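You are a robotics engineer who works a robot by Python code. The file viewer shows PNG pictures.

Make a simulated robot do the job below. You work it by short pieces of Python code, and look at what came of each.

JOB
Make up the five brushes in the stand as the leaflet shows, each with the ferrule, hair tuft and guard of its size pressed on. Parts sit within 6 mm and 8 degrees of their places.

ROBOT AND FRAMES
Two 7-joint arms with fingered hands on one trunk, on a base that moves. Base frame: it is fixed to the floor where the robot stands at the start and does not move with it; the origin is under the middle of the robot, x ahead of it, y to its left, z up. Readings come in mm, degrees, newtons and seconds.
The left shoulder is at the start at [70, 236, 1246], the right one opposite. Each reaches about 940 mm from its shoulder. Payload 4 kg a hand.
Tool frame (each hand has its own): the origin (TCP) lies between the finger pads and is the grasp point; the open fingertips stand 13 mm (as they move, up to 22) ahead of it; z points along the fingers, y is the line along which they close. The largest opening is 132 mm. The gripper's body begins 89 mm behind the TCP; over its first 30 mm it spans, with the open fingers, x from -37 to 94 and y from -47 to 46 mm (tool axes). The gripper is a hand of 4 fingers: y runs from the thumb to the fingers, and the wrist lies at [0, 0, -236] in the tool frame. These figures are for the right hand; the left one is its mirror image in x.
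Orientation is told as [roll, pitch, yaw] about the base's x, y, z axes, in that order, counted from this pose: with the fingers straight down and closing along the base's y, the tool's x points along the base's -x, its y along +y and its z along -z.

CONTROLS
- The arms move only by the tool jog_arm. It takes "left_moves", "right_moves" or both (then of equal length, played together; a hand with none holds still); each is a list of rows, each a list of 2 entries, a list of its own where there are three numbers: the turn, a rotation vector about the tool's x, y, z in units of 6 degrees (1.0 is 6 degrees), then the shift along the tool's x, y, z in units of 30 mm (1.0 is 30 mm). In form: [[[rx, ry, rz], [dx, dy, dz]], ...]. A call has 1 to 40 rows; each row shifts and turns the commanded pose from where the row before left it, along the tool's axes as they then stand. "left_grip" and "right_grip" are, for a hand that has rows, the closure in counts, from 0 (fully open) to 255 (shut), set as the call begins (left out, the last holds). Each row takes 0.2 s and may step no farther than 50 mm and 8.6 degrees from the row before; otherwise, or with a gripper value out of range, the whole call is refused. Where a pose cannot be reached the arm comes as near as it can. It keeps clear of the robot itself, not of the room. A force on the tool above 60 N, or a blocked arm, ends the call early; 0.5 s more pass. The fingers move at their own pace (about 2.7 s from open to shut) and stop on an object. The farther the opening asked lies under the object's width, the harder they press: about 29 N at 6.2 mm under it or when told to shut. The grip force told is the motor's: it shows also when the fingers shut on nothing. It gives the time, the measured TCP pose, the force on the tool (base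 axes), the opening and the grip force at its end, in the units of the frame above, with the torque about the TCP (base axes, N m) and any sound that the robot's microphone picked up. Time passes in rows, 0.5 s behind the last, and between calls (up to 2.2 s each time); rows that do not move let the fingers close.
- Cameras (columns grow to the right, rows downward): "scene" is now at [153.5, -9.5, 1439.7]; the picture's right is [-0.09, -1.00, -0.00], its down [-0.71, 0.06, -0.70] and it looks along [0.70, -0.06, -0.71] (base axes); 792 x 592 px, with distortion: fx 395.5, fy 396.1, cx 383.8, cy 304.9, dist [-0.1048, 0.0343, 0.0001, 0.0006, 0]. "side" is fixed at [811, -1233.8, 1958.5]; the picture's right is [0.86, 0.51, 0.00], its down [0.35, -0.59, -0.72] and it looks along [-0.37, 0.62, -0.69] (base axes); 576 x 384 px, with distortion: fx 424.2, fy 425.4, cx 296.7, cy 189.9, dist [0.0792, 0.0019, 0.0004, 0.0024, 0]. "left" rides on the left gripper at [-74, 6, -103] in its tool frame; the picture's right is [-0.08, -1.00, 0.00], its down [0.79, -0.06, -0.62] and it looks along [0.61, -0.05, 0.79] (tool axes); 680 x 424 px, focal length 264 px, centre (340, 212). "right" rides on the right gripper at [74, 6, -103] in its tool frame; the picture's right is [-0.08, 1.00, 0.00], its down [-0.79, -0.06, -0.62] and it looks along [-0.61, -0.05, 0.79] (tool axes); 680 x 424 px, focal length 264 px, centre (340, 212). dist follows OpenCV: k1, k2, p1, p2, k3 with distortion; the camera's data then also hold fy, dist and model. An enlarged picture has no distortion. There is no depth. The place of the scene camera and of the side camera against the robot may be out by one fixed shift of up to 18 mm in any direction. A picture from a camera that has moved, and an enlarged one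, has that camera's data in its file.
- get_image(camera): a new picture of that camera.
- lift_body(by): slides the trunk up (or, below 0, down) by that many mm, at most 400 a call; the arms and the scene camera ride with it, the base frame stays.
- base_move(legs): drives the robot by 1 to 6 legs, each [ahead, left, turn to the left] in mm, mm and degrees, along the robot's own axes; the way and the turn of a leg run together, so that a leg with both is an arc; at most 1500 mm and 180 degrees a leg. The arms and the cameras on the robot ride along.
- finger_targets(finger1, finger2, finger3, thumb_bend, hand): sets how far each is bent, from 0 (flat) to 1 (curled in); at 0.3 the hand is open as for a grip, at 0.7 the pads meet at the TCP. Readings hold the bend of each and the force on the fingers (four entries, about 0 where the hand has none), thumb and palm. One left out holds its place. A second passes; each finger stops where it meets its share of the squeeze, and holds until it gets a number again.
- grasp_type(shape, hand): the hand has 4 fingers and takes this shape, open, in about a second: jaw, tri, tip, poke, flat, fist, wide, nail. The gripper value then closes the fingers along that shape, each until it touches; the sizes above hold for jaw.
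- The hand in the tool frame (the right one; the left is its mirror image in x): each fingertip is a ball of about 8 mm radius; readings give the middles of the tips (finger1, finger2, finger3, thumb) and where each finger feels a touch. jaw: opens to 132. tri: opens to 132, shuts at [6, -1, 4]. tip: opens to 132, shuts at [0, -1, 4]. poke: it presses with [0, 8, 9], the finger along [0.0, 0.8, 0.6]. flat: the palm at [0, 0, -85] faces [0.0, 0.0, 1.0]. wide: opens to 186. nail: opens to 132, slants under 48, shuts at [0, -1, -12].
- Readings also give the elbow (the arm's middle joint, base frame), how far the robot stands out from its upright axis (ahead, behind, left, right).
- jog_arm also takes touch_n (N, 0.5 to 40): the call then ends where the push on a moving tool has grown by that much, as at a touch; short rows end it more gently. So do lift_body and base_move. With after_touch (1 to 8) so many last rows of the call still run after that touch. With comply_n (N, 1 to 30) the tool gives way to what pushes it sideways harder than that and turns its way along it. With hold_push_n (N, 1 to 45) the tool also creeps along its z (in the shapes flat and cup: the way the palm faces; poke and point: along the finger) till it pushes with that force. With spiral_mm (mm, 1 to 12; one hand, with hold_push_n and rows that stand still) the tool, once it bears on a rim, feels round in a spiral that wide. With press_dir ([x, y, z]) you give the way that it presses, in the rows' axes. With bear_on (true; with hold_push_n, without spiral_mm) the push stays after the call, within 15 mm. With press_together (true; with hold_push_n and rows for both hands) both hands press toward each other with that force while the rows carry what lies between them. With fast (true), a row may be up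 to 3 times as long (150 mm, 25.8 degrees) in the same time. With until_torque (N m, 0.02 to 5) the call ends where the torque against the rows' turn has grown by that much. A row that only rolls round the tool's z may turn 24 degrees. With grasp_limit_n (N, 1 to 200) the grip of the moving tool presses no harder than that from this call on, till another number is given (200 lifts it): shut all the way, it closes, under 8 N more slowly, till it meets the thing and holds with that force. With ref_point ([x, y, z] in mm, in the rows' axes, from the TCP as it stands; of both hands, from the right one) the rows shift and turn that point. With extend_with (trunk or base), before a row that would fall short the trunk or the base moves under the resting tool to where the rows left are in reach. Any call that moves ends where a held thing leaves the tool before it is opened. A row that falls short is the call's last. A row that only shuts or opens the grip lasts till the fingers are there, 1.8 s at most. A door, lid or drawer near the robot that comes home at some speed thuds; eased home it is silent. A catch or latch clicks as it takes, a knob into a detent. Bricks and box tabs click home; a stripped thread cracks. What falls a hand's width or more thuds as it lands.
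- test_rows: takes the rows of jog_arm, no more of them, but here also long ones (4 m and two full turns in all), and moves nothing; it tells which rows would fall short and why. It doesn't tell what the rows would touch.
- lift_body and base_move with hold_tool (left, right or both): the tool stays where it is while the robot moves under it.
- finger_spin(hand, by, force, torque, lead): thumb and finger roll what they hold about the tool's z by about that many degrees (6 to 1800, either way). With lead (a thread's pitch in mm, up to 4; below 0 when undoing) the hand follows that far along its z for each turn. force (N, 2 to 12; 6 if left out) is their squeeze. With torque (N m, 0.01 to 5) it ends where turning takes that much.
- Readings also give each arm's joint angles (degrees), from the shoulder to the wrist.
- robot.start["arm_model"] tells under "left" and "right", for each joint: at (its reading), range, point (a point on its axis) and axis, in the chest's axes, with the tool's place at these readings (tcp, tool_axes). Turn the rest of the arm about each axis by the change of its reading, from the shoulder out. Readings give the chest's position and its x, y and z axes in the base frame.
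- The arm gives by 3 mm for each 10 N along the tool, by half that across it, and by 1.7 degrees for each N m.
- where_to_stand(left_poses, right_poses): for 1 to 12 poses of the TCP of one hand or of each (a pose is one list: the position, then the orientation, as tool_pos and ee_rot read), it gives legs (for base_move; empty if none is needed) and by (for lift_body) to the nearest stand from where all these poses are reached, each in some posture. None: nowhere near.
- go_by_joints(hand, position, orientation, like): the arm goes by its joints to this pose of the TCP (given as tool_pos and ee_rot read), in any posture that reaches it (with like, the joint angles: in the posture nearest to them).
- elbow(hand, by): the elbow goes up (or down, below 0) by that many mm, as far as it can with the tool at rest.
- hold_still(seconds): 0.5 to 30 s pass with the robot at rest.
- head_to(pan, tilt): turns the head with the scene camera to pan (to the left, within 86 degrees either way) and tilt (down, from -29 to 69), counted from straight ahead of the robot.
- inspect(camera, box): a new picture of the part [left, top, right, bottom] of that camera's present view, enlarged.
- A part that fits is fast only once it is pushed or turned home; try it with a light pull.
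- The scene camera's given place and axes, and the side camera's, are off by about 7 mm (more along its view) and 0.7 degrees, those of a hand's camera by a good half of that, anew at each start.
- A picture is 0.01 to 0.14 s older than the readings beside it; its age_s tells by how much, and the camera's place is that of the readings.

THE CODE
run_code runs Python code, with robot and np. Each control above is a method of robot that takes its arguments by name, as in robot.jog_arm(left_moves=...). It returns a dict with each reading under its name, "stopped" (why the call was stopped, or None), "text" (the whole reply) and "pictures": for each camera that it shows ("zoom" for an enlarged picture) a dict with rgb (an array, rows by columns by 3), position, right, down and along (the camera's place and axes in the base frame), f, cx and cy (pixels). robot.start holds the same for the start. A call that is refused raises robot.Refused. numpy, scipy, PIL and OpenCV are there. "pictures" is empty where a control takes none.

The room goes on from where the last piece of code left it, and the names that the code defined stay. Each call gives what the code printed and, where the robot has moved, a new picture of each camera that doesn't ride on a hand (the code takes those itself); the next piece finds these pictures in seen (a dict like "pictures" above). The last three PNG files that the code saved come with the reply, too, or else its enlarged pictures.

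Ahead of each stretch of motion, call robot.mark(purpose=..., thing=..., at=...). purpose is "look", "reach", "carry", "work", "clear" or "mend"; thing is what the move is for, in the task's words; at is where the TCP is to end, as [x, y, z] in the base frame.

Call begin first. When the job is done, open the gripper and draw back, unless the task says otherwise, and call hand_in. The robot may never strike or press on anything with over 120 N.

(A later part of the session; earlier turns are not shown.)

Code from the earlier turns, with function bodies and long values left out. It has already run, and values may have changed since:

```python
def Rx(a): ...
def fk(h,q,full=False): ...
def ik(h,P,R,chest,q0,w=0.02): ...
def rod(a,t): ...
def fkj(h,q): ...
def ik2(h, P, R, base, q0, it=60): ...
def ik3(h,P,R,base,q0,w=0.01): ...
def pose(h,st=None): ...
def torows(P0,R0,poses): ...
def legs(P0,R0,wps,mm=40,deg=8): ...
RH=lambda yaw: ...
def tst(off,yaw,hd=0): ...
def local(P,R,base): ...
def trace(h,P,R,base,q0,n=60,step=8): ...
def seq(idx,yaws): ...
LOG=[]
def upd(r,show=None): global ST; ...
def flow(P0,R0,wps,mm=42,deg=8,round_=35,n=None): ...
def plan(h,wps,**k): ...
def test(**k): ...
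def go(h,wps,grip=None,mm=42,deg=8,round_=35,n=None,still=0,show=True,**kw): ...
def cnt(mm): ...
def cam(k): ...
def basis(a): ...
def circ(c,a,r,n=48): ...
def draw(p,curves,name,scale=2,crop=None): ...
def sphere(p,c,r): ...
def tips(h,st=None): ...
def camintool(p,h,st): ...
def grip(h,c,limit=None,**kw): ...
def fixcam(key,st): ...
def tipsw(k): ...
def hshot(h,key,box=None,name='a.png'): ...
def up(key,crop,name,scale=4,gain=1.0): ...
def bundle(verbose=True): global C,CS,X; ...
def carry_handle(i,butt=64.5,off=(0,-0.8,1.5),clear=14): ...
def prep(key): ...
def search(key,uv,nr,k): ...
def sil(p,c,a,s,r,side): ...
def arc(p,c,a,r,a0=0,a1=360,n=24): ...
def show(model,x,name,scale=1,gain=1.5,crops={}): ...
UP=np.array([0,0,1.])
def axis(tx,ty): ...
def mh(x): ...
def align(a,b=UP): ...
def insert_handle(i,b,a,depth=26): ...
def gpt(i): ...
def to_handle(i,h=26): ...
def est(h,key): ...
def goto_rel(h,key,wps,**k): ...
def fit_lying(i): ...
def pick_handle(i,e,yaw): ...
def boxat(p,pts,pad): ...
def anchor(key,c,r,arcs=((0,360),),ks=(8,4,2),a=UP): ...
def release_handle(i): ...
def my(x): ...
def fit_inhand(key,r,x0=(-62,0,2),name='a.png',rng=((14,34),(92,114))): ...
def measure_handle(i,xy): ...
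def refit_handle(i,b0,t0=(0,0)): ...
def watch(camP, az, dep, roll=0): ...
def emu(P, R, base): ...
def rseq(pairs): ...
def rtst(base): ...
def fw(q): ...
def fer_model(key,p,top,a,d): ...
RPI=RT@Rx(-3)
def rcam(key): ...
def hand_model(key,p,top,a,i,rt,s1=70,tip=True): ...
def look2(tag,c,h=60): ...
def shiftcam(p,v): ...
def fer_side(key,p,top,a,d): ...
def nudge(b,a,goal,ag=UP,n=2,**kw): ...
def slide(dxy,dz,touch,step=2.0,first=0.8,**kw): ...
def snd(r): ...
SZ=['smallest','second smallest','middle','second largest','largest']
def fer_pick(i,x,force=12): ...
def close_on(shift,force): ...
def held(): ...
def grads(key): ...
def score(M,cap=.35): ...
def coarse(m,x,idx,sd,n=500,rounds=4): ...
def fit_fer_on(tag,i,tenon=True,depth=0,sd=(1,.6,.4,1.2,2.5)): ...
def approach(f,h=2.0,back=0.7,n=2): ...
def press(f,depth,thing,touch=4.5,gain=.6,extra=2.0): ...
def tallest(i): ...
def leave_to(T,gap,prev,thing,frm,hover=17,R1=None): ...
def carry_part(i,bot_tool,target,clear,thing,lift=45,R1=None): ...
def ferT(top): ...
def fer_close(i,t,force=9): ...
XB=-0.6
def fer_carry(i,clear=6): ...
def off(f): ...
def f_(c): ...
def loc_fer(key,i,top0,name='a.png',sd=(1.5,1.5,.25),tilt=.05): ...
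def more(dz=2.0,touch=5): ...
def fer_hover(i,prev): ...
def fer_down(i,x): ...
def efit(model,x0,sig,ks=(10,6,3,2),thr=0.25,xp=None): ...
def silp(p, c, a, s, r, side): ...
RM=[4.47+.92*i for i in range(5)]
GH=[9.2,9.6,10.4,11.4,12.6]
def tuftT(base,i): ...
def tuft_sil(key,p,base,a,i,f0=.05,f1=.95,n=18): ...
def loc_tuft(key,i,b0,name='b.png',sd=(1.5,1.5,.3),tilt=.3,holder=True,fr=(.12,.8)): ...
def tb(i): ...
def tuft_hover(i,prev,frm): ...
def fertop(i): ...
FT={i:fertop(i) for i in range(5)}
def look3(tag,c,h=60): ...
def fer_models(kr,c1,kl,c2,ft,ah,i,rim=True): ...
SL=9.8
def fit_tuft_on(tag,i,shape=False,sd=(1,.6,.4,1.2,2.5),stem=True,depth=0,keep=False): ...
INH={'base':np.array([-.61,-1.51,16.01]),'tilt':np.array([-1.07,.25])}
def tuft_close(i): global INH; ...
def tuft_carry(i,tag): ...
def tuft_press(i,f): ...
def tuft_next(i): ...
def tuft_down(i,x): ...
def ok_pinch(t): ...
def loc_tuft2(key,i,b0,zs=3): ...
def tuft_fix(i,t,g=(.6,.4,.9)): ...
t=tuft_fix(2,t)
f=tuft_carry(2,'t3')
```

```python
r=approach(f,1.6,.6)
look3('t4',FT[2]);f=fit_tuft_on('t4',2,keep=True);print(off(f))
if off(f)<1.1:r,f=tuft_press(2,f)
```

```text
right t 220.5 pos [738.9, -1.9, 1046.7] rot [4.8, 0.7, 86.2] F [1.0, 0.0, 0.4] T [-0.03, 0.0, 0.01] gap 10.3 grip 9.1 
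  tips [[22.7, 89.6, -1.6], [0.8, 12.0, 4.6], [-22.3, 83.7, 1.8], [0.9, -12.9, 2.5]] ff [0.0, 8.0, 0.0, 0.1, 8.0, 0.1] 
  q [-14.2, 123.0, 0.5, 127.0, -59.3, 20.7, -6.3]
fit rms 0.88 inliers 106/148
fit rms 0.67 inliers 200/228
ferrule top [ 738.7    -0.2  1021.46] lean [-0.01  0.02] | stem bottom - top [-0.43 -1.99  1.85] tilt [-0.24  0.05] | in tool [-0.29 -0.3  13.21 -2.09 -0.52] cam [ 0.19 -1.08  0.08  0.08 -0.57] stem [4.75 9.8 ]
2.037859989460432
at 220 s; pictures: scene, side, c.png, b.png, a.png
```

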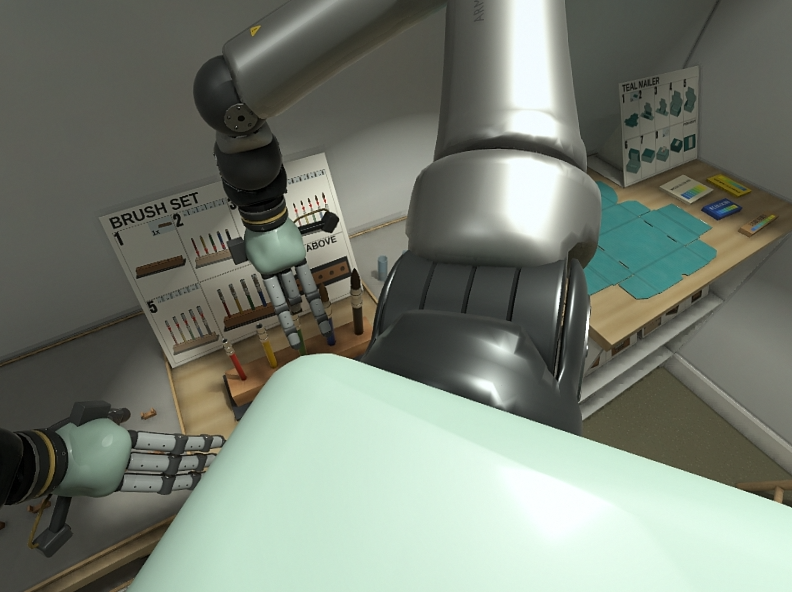

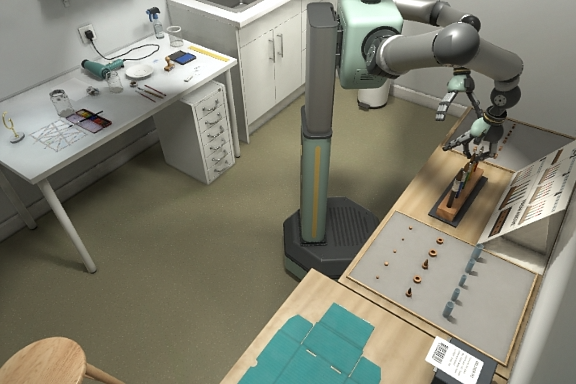

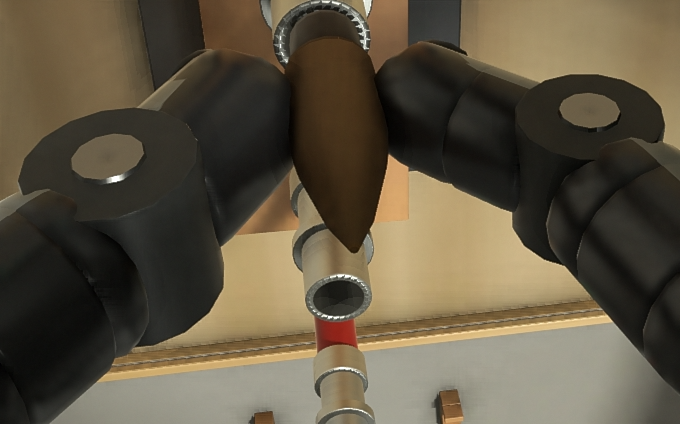

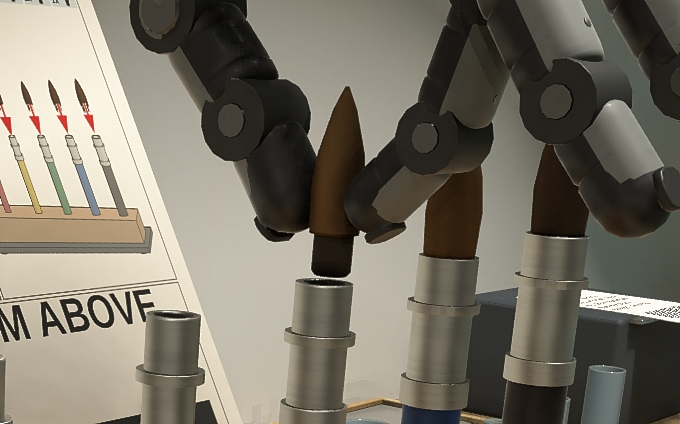

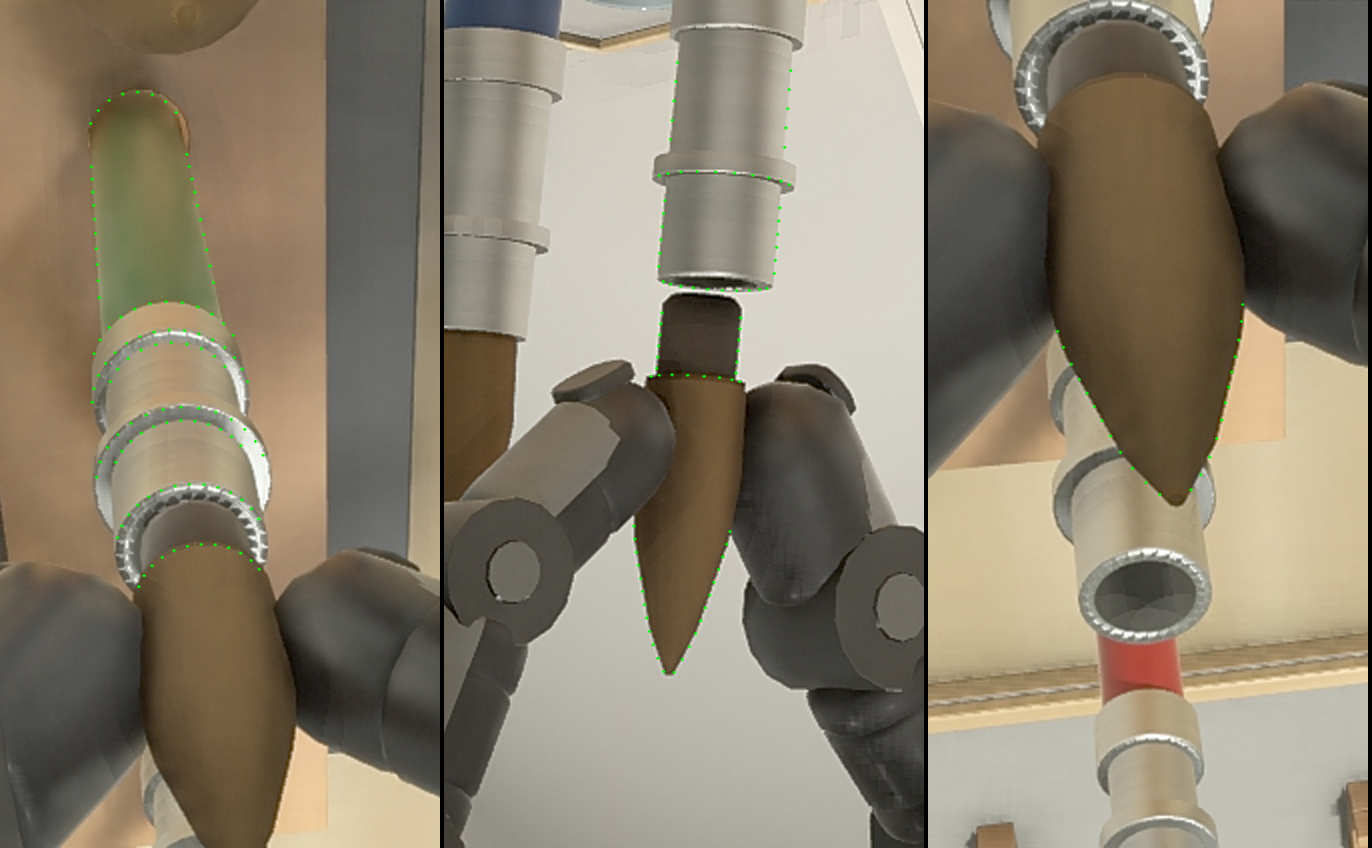

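```python
r=approach(f,1.2,.3,n=1)
look3('t4',FT[2]);f=fit_tuft_on('t4',2,keep=True);print(off(f))
if off(f)<1.1:r,f=tuft_press(2,f)
```

```text
right t 221.1 pos [740.1, 0.3, 1046.7] rot [4.8, 0.7, 86.2] F [-0.5, -0.3, 0.1] T [0.0, -0.02, 0.05] gap 10.3 grip 9.1 
  tips [[22.7, 89.6, -1.6], [0.8, 12.0, 4.6], [-22.3, 83.7, 1.8], [0.9, -12.9, 2.5]] ff [0.0, 8.1, 0.0, 0.0, 8.0, 0.1] 
  q [-14.8, 123.2, 1.1, 126.9, -59.1, 20.8, -6.0]
fit rms 0.78 inliers 117/148
fit rms 0.66 inliers 197/228
ferrule top [ 738.67   -0.07 1021.47] lean [-0.03  0.07] | stem bottom - top [0.1  0.27 1.73] tilt [-0.25  0.07] | in tool [-0.29 -0.3  13.24 -2.1  -0.51] cam [-0.07 -1.12  0.25  0.1  -0.59] stem [4.75 9.8 ]
0.29158078485196187
right t 222.9 pos [739.1, 1.0, 1034.4] rot [4.8, 0.7, 86.2] F [0.0, -0.2, 3.9] T [-0.02, -0.02, -0.01] gap 10.6 grip 9.0 
  tips [[22.7, 89.6, -1.6], [0.8, 12.0, 4.6], [-22.3, 83.7, 1.8], [0.9, -12.9, 2.5]] ff [0.0, 9.1, 0.0, 0.1, 9.2, 0.0] 
  q [-16.8, 122.6, 1.0, 126.7, -58.2, 19.0, -6.1]
went [ -1.    0.7 -12.3] [None, [1.8, 7.5, 4.2], None, [0.9, -5.9, 2.8]] ['heard: snap']
fit rms 0.84 inliers 108/148
fit rms 0.67 inliers 177/216
ferrule top [ 738.02   -0.06 1021.48] lean [-0.31  0.08] | stem bottom - top [-0.12 -0.66 -9.75] tilt [-0.25  1.4 ] | in tool [-0.46 -0.11 13.43 -2.03  0.8 ] cam [-0.71 -1.74  0.82  0.37 -0.38] stem [4.75 9.8 ]
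at 223 s; pictures: scene, side, c.png, b.png, a.png
```

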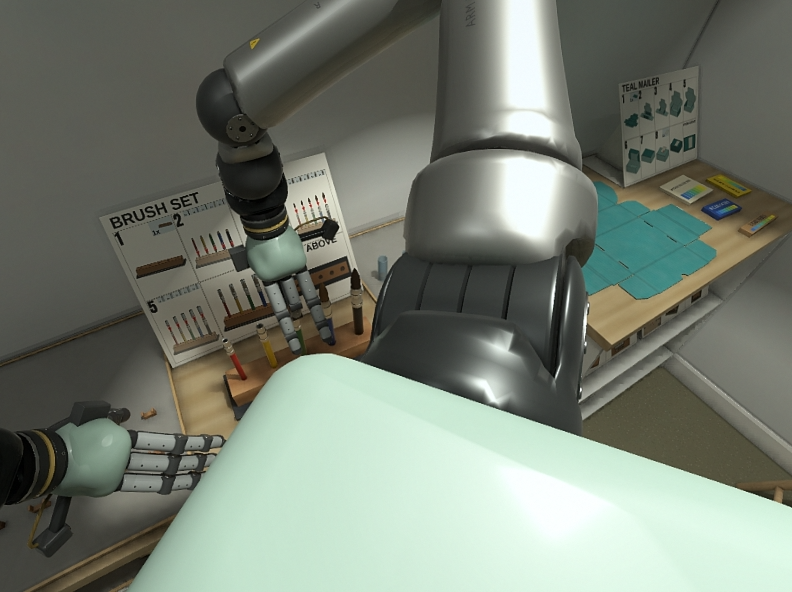

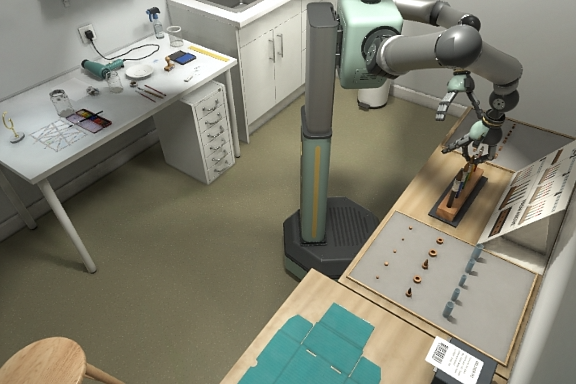

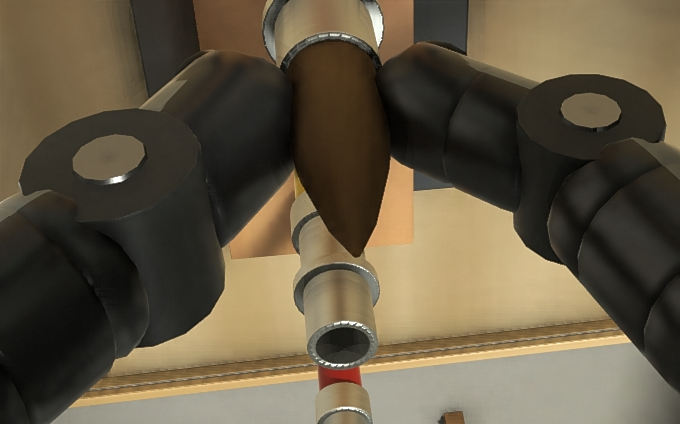

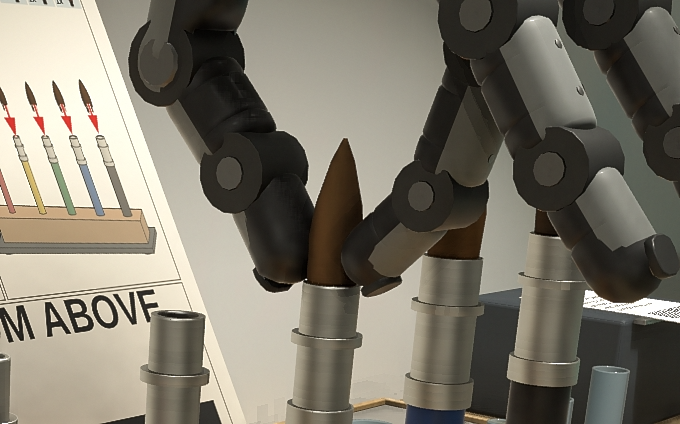

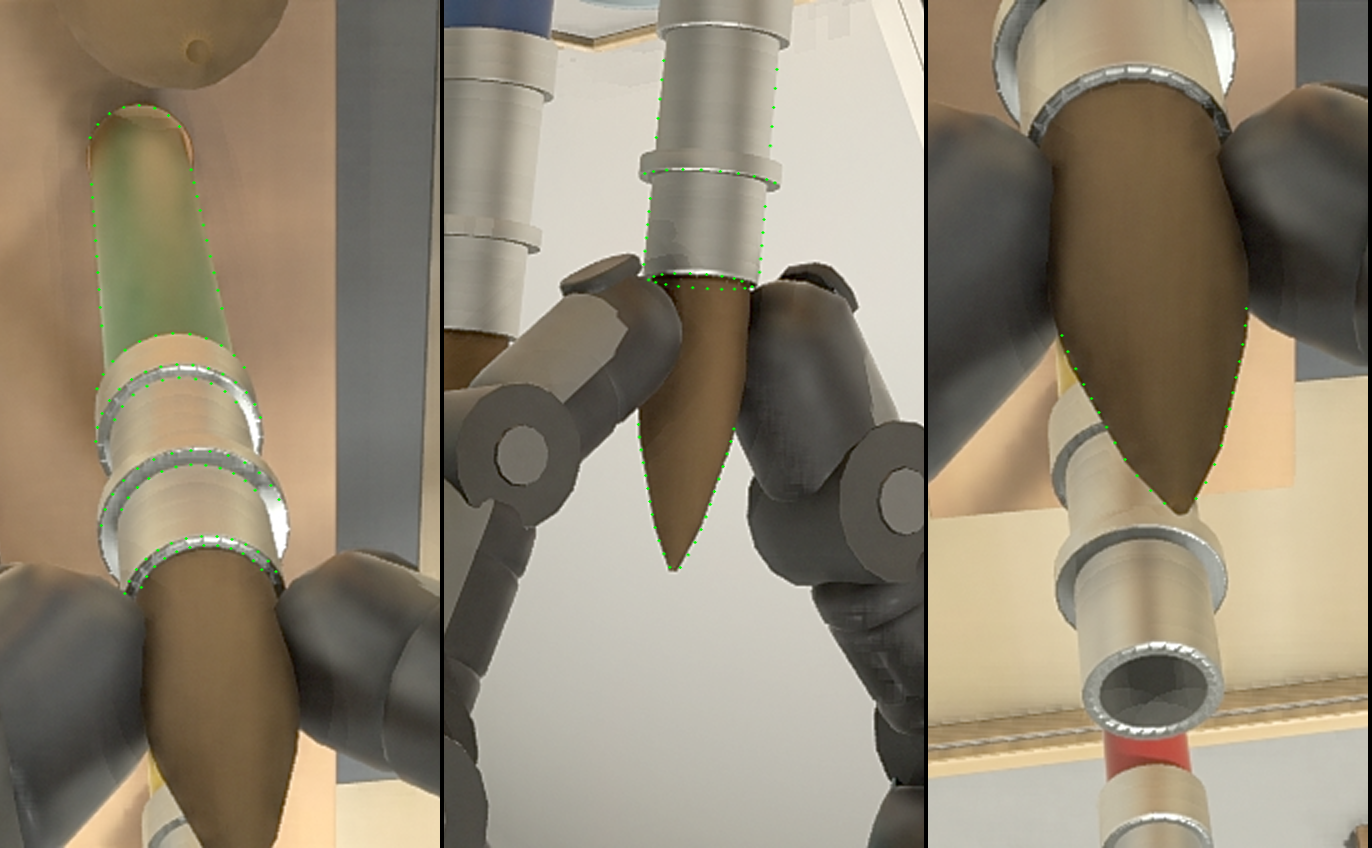

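```python
x=tuft_next(1)
```

```text
right t 229.2 pos [736.8, -362.6, 903.6] rot [3.3, 0.2, 85.9] F [-0.2, -0.2, -0.4] T [0.07, -0.01, 0.03] gap 32.8 grip 0.0 
  tips [[22.9, 102.2, -11.1], [-0.2, 23.4, 5.1], [-23.1, 101.0, -10.3], [-0.3, -24.2, 2.5]] ff [0.0, 0.0, 0.0, 0.0, 0.1, 0.0] 
  q [22.7, 114.1, -79.2, 93.5, -37.5, 20.7, -60.4]
fit rms 0.61 inliers 72/80
rt0_a base [ 737.15 -362.94  875.95    0.09    0.34] pinch point in tool [ 0.46 -0.91 17.79]
at 229 s; pictures: scene, side, a.png, b.png
```

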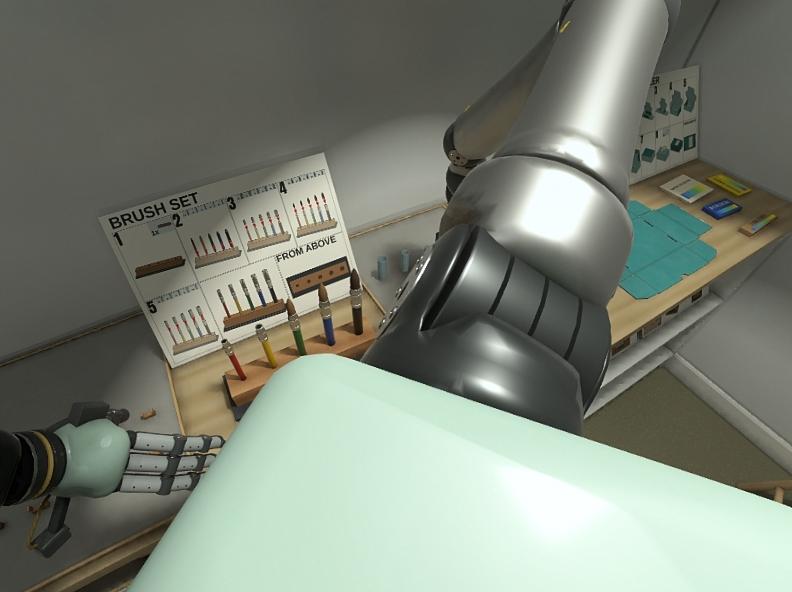

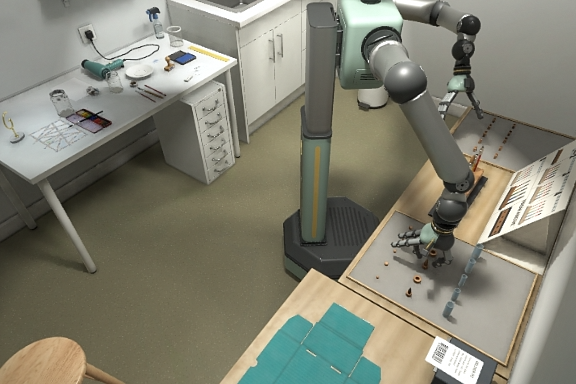

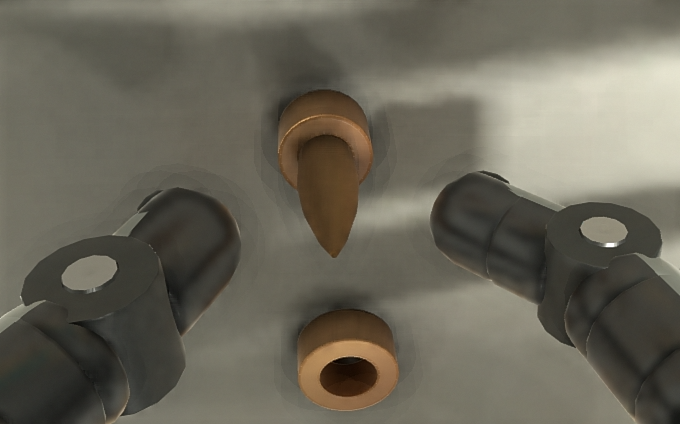

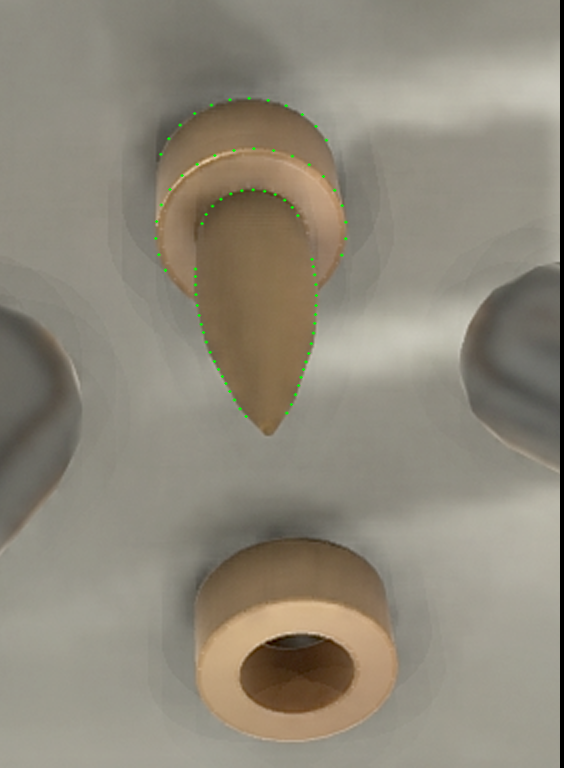

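```python
def ok_pinch(t):return abs(t[0]-XB+.2)<1.0 and abs(t[1]+.5)<2.0 and 3.7<t[2]<6.8
t=tuft_down(1,x);print(t)
if ok_pinch(t):x=tuft_close(1)
```

```text
right t 230.6 pos [735.5, -362.7, 890.3] rot [3.3, 0.3, 85.9] F [-0.1, 0.0, 0.9] T [-0.01, -0.01, 0.01] gap 24.3 grip 0.0 
  tips [[23.1, 99.6, -9.9], [-0.3, 15.9, 4.2], [-22.9, 98.9, -9.4], [-0.1, -19.8, 3.4]] ff [0.1, 0.0, 0.0, 0.1, 0.0, 0.0] 
  q [22.6, 112.7, -80.5, 92.8, -36.1, 20.0, -60.2]
fit rms 0.72 inliers 67/80
rt1_a base [ 737.31 -362.4   875.69   -0.14   -0.01] pinch point in tool [-0.01 -2.4   4.7 ]
[-0.02 -2.43  4.7 ]
right t 232.2 pos [735.6, -362.7, 890.2] rot [3.3, 0.3, 85.9] F [0.5, -0.2, -0.5] T [-0.01, 0.02, -0.01] gap 9.0 grip 9.1 
  tips [[22.3, 91.3, -2.7], [0.0, 10.4, 3.5], [-22.9, 90.4, -3.2], [-0.1, -13.2, 3.5]] ff [0.0, 7.8, 0.1, 0.0, 7.7, 0.0] 
  q [22.6, 112.7, -80.5, 92.8, -36.1, 20.0, -60.2]
[None, [1.2, 4.0, 4.3], None, [0.9, -6.8, 3.6]]
fit rms 0.81 inliers 33/48
rt2_a base [ 737.25 -362.39  875.51   -4.6     2.77] pinch point in tool [-0.43 -1.48  4.92]
at 232 s; pictures: scene, side, a.png, b.png
```

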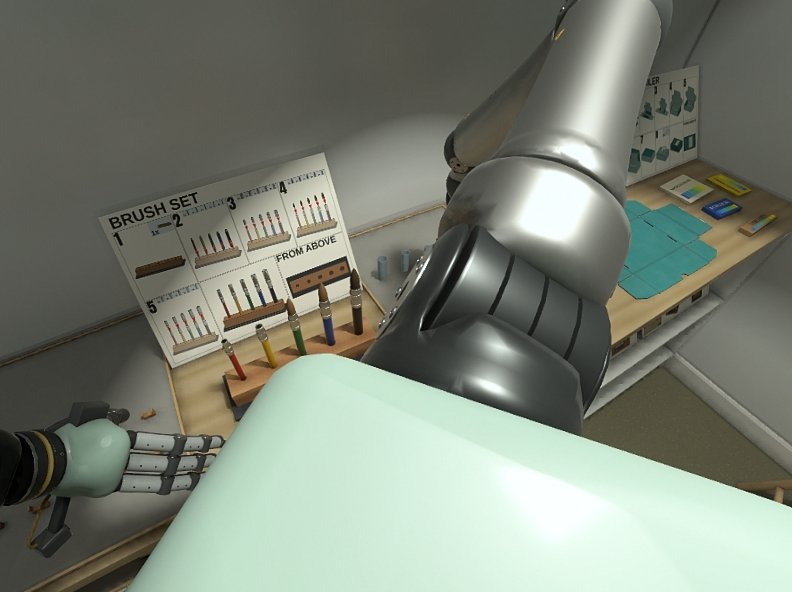

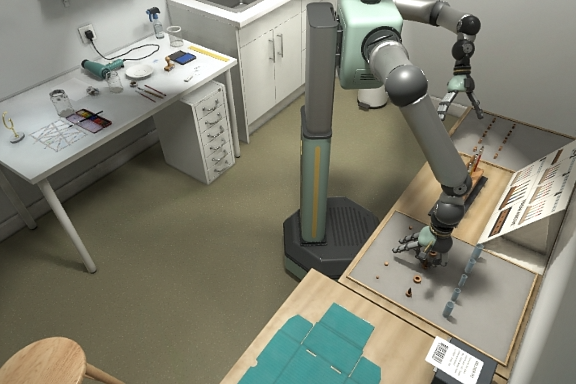

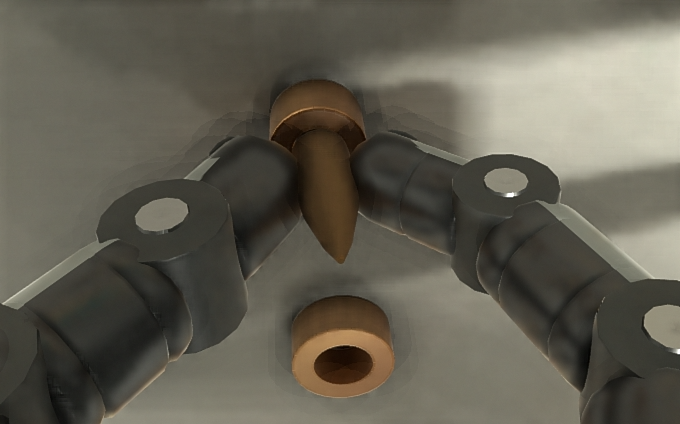

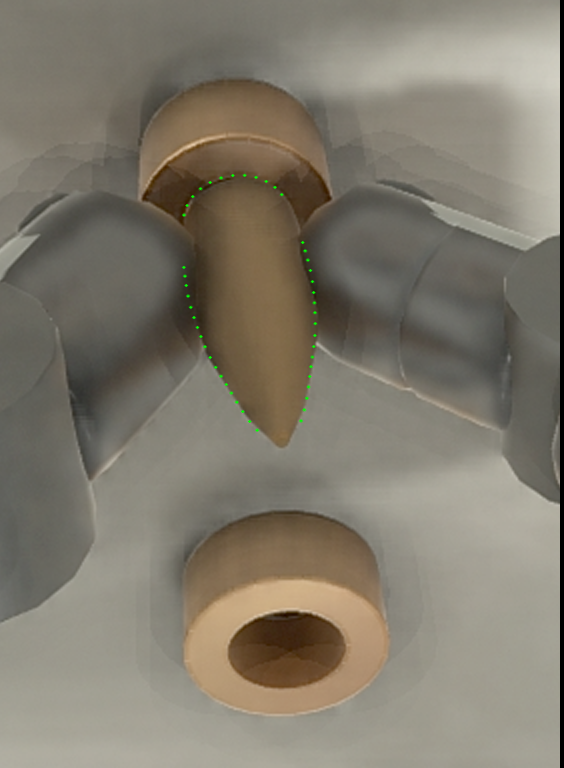

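```python
def tuft_carry(i,tag,R1=None,sd=(1,.6,.4,1.2,2.5)):
    a=RPI.T@axis(*INH['tilt']);INH['base']=INH['base']+[.5,0,-.7];bot=INH['base']-SL*a
    r=carry_part(i,bot,FT[i],6.5,SZ[i]+' hair tuft',R1=R1);assert held()
    look3(tag,FT[i]);f=fit_tuft_on(tag,i,sd=sd);print('off',off(f));return f
R1=align(axis(*(INH['tilt']*.6)))@RPI
f=tuft_carry(1,'t3',R1,sd=(1,.8,.4,2.5,3))
```

```text
right t 236.3 pos [739.9, 54.9, 1052.2] rot [5.8, -1.7, 85.9] F [-0.9, 0.1, -1.1] T [0.0, -0.03, 0.02] gap 7.8 grip 8.3 
  tips [[22.7, 77.7, 4.1], [0.5, 8.9, 4.8], [-22.7, 79.4, 2.8], [-0.1, -13.2, 3.5]] ff [0.1, 7.1, 0.1, 0.1, 7.4, 0.0] 
  q [-22.3, 127.2, 9.6, 125.7, -54.0, 23.6, 0.8]
fit rms 0.77 inliers 120/148
fit rms 0.64 inliers 217/252
ferrule top [ 744.09   55.4  1018.4 ] lean [-0.11 -0.06] | stem bottom - top [-2.99 -0.66 10.19] tilt [-2.77 -2.61] | in tool [-0.38 -2.55 13.86 -5.41 -0.66] cam [-0.47 -1.17  0.22  0.51 -0.87] stem [4.05 9.8 ]
off 3.0586405470070703
at 236 s; pictures: scene, side, c.png, b.png, a.png
```

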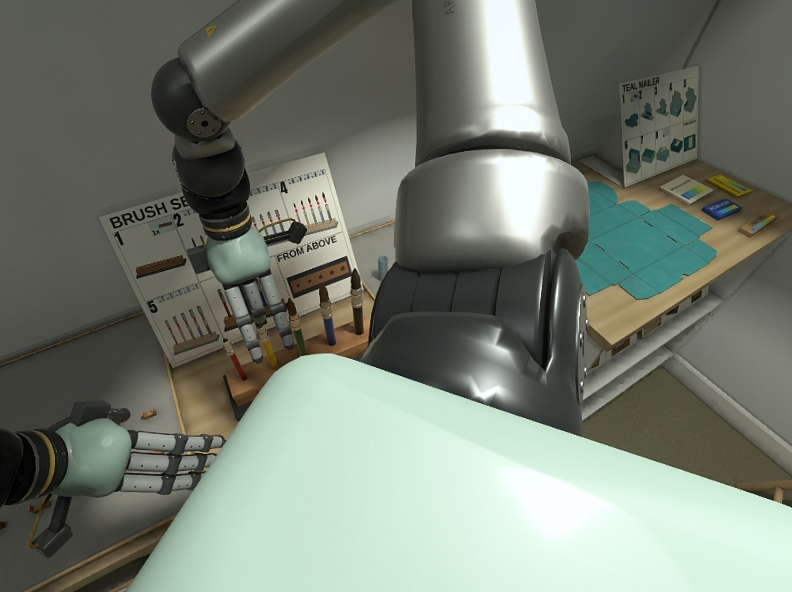

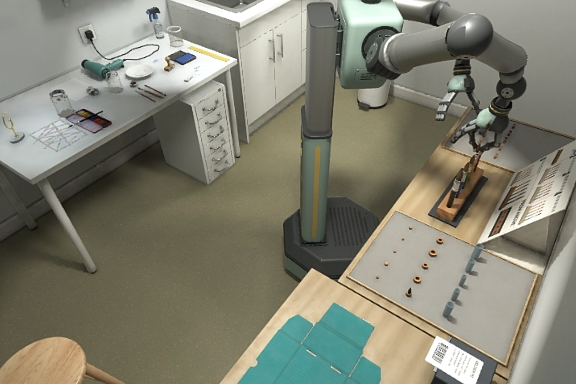

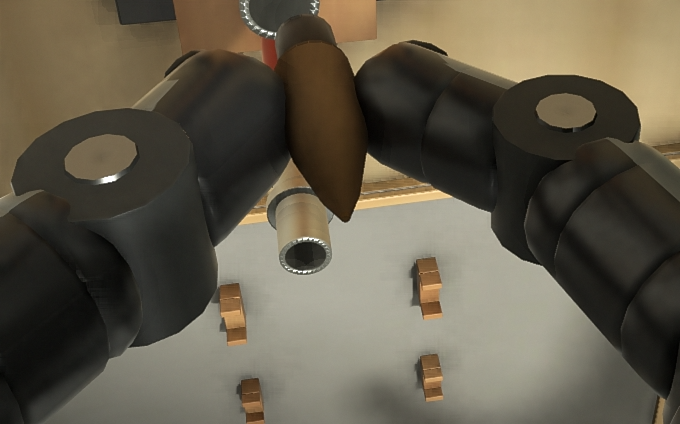

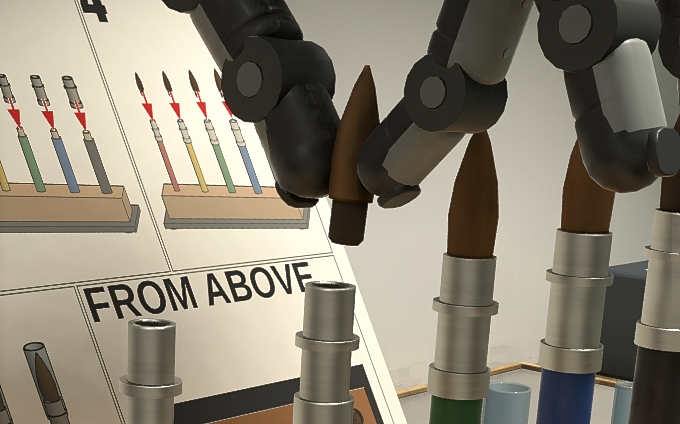

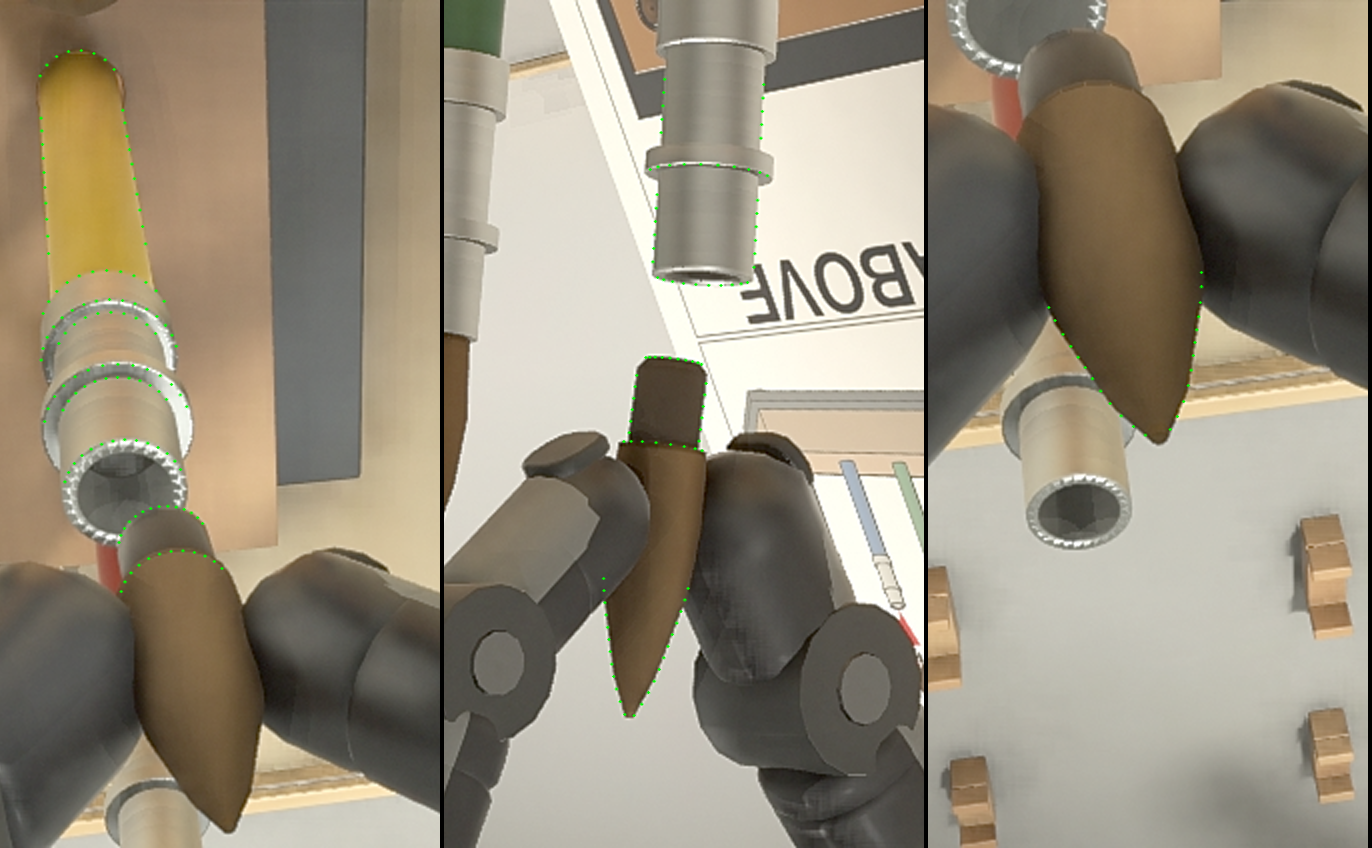

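```python
r=approach(f,2.0,.6,n=3)
look3('t4',FT[1]);f=fit_tuft_on('t4',1,keep=True);print(off(f))
if off(f)<.9:r,f=tuft_press(1,f)
```

```text
right t 237.5 pos [744.1, 54.7, 1044.4] rot [8.0, 1.0, 85.9] F [-0.6, -0.6, -0.6] T [0.05, 0.0, 0.03] gap 7.8 grip 8.8 
  tips [[22.7, 77.7, 4.1], [0.5, 8.9, 4.8], [-22.7, 79.4, 2.8], [-0.1, -13.2, 3.5]] ff [0.0, 7.2, 0.1, 0.0, 7.4, 0.0] 
  q [-27.9, 130.5, 11.8, 122.0, -53.6, 26.5, 0.8]
fit rms 0.63 inliers 130/148
fit rms 0.58 inliers 202/228
ferrule top [ 744.2    55.11 1018.36] lean [-0.06 -0.19] | stem bottom - top [ 0.96 -0.56  1.89] tilt [-0.28  0.03] | in tool [-0.35 -2.55 13.87 -5.42 -0.65] cam [ 0.3  -1.14  0.57  0.27 -0.88] stem [4.05 9.8 ]
1.1086680920670795
at 238 s; pictures: scene, side, c.png, b.png, a.png
```

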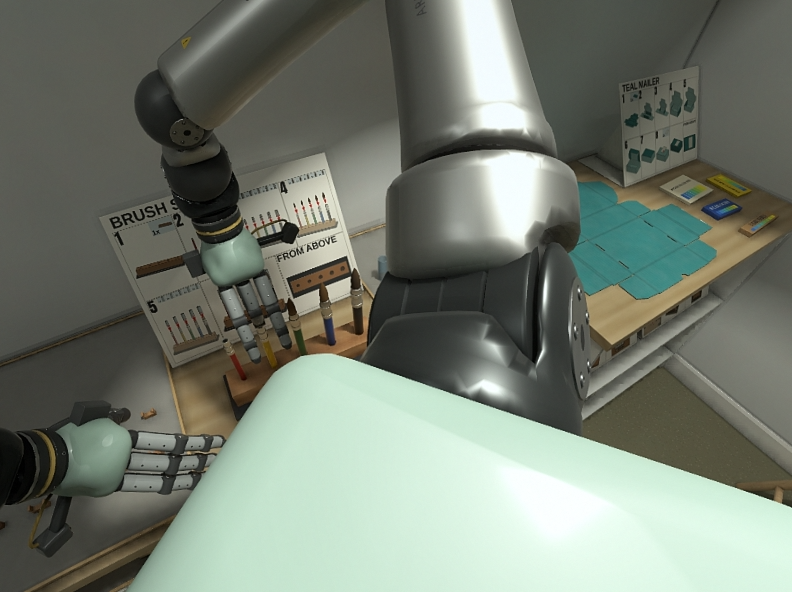

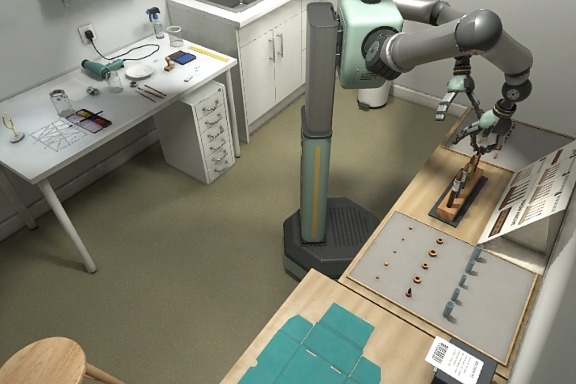

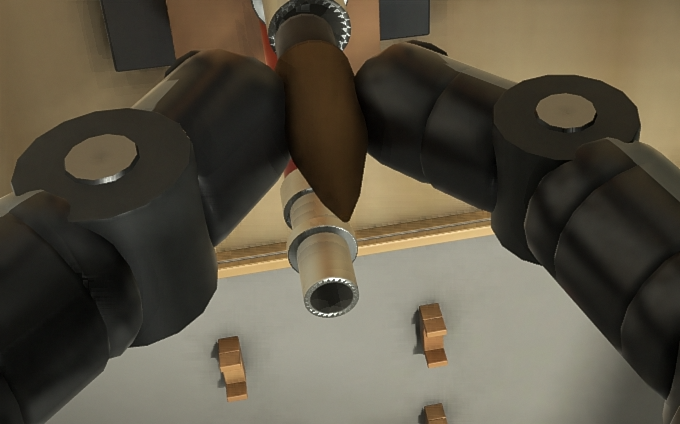

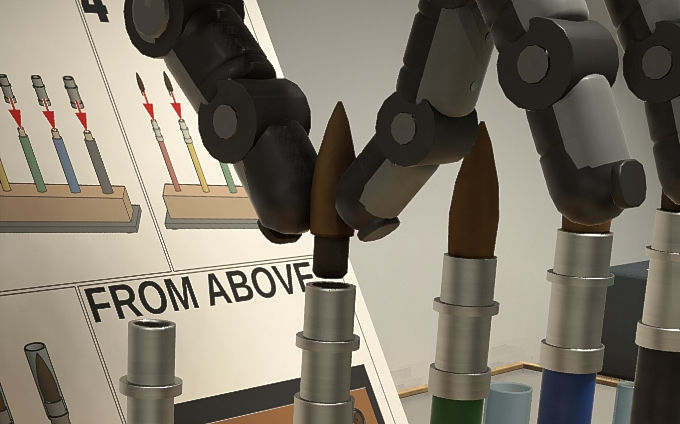

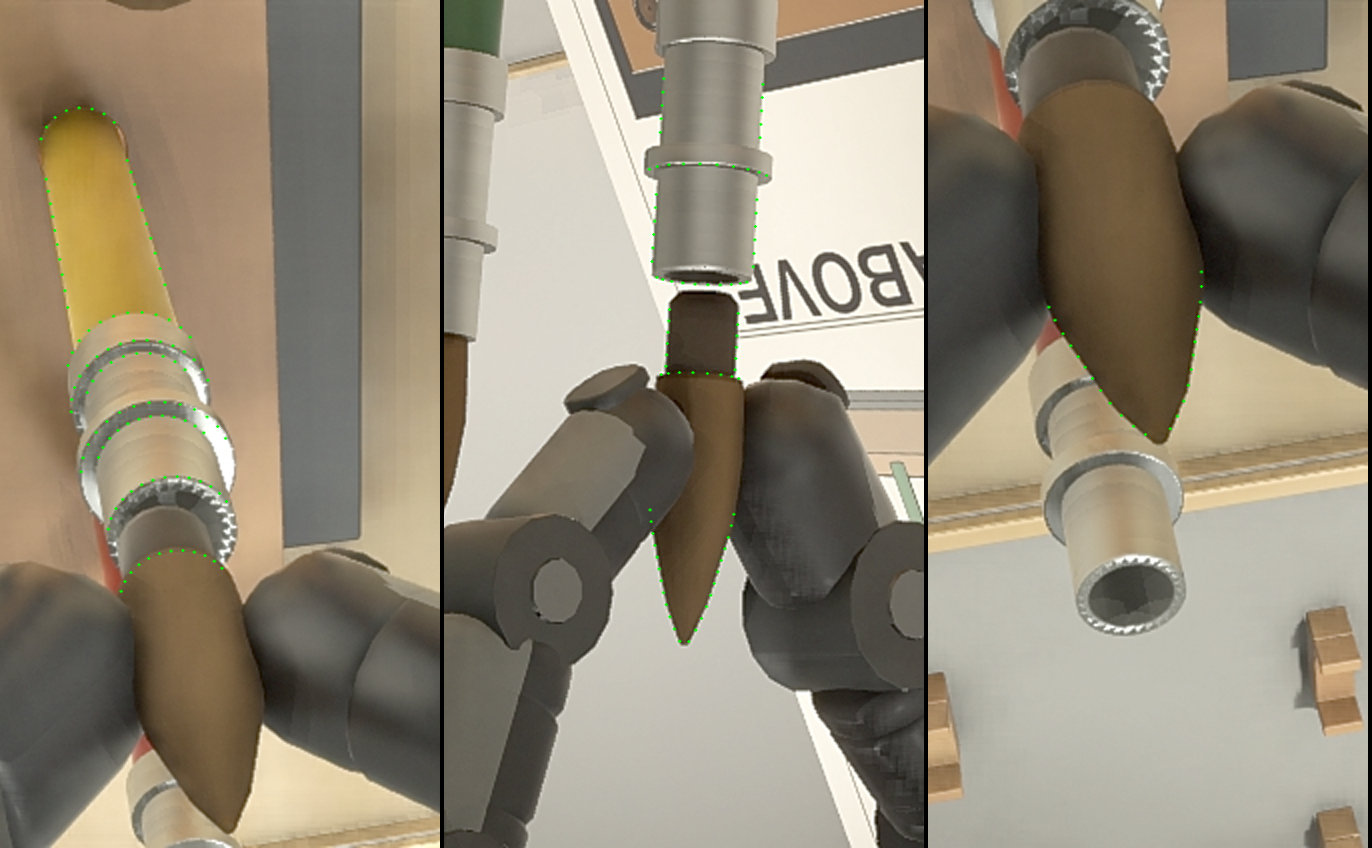

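```python
r,f=tuft_press(1,f)
```

```text
STOPPED stopped in row 5 (right hand): the force on the tool changed by as much as was asked; the commanded pose now lies on the row's line, as far along as the tool got
right t 239.0 pos [745.7, 55.1, 1042.0] rot [8.1, 1.0, 85.9] F [-0.1, -0.3, 2.0] T [-0.02, -0.01, -0.01] gap 8.5 grip 8.3 
  tips [[22.7, 77.7, 4.1], [0.5, 8.9, 4.8], [-22.7, 79.4, 2.8], [0.4, -12.9, 2.7]] ff [0.0, 7.8, 0.1, 0.0, 7.9, 0.0] 
  q [-28.4, 130.5, 11.8, 121.8, -53.3, 26.1, 0.8]
went [ 1.6  0.4 -2.4] [None, [1.1, 4.5, 4.1], None, [1.1, -5.6, 3.6]] []
fit rms 0.68 inliers 125/148
fit rms 0.60 inliers 195/216
ferrule top [ 745.47   54.56 1018.39] lean [ 0.52 -0.43] | stem bottom - top [ 0.92 -0.35 -0.33] tilt [-3.26  0.9 ] | in tool [-0.   -2.46 13.67 -8.43  0.18] cam [-0.25 -1.29  0.82  0.22 -0.8 ] stem [4.05 9.8 ]
at 239 s; pictures: scene, side, c.png, b.png, a.png
```

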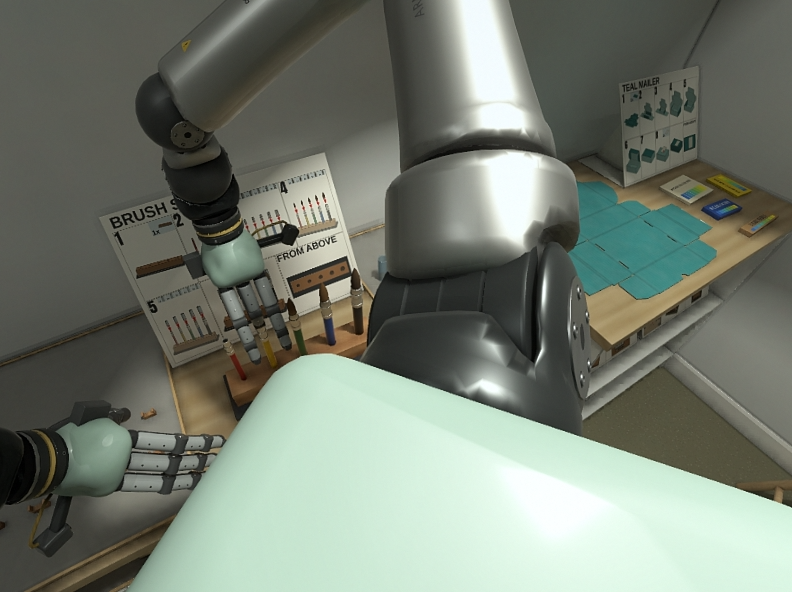

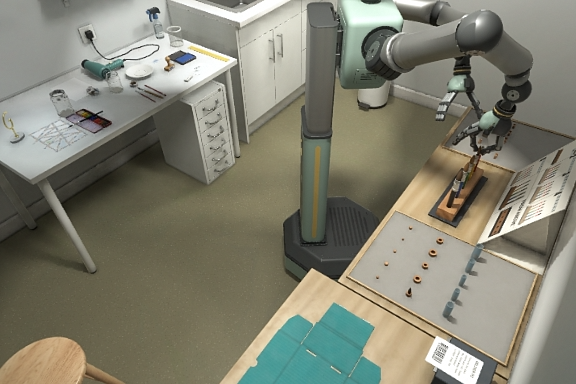

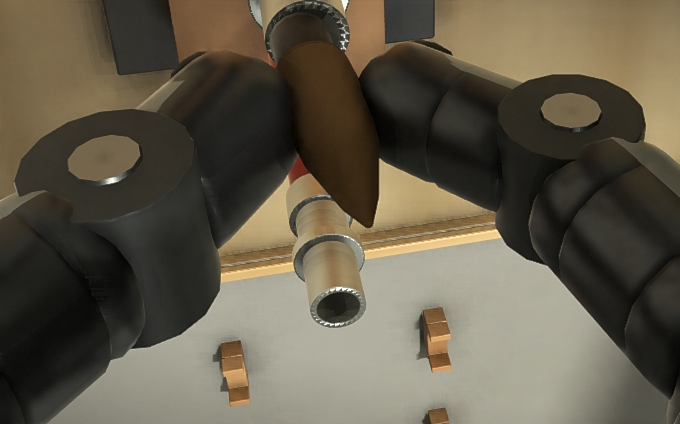

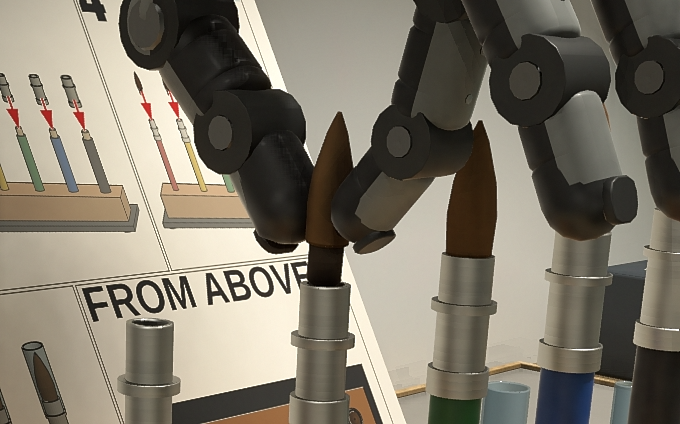

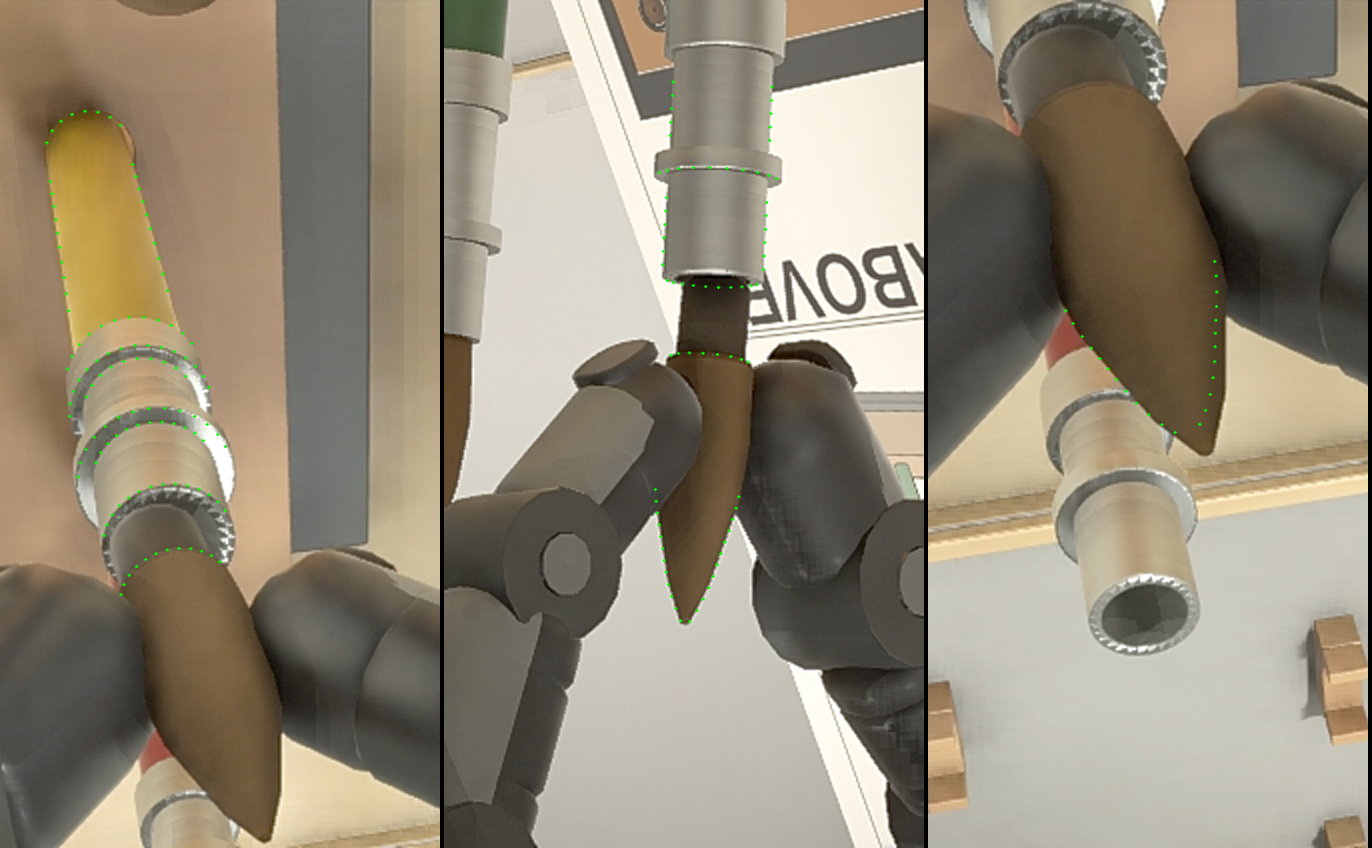

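```python
INH['tilt']=np.array([-10.,0.]);INH['base']=np.array([0,-2.4,13.7])
f=fit_tuft_on('t5',1,stem=False,depth=0,sd=(.4,.3,.3,1,1.5));print(off(f))
```

```text
fit rms 0.66 inliers 127/148
fit rms 0.61 inliers 206/228
ferrule top [ 745.46   54.57 1018.38] lean [ 0.51 -0.43] | stem bottom - top [ 1.44 -0.98 -0.07] tilt [-5.09  3.58] | in tool [  0.12  -2.67  13.49 -10.28   2.91] cam [-0.28 -1.33  0.87  0.24 -0.79] stem [4.05 9.8 ]
1.7437086271881206
at 239 s; pictures: a.png
```

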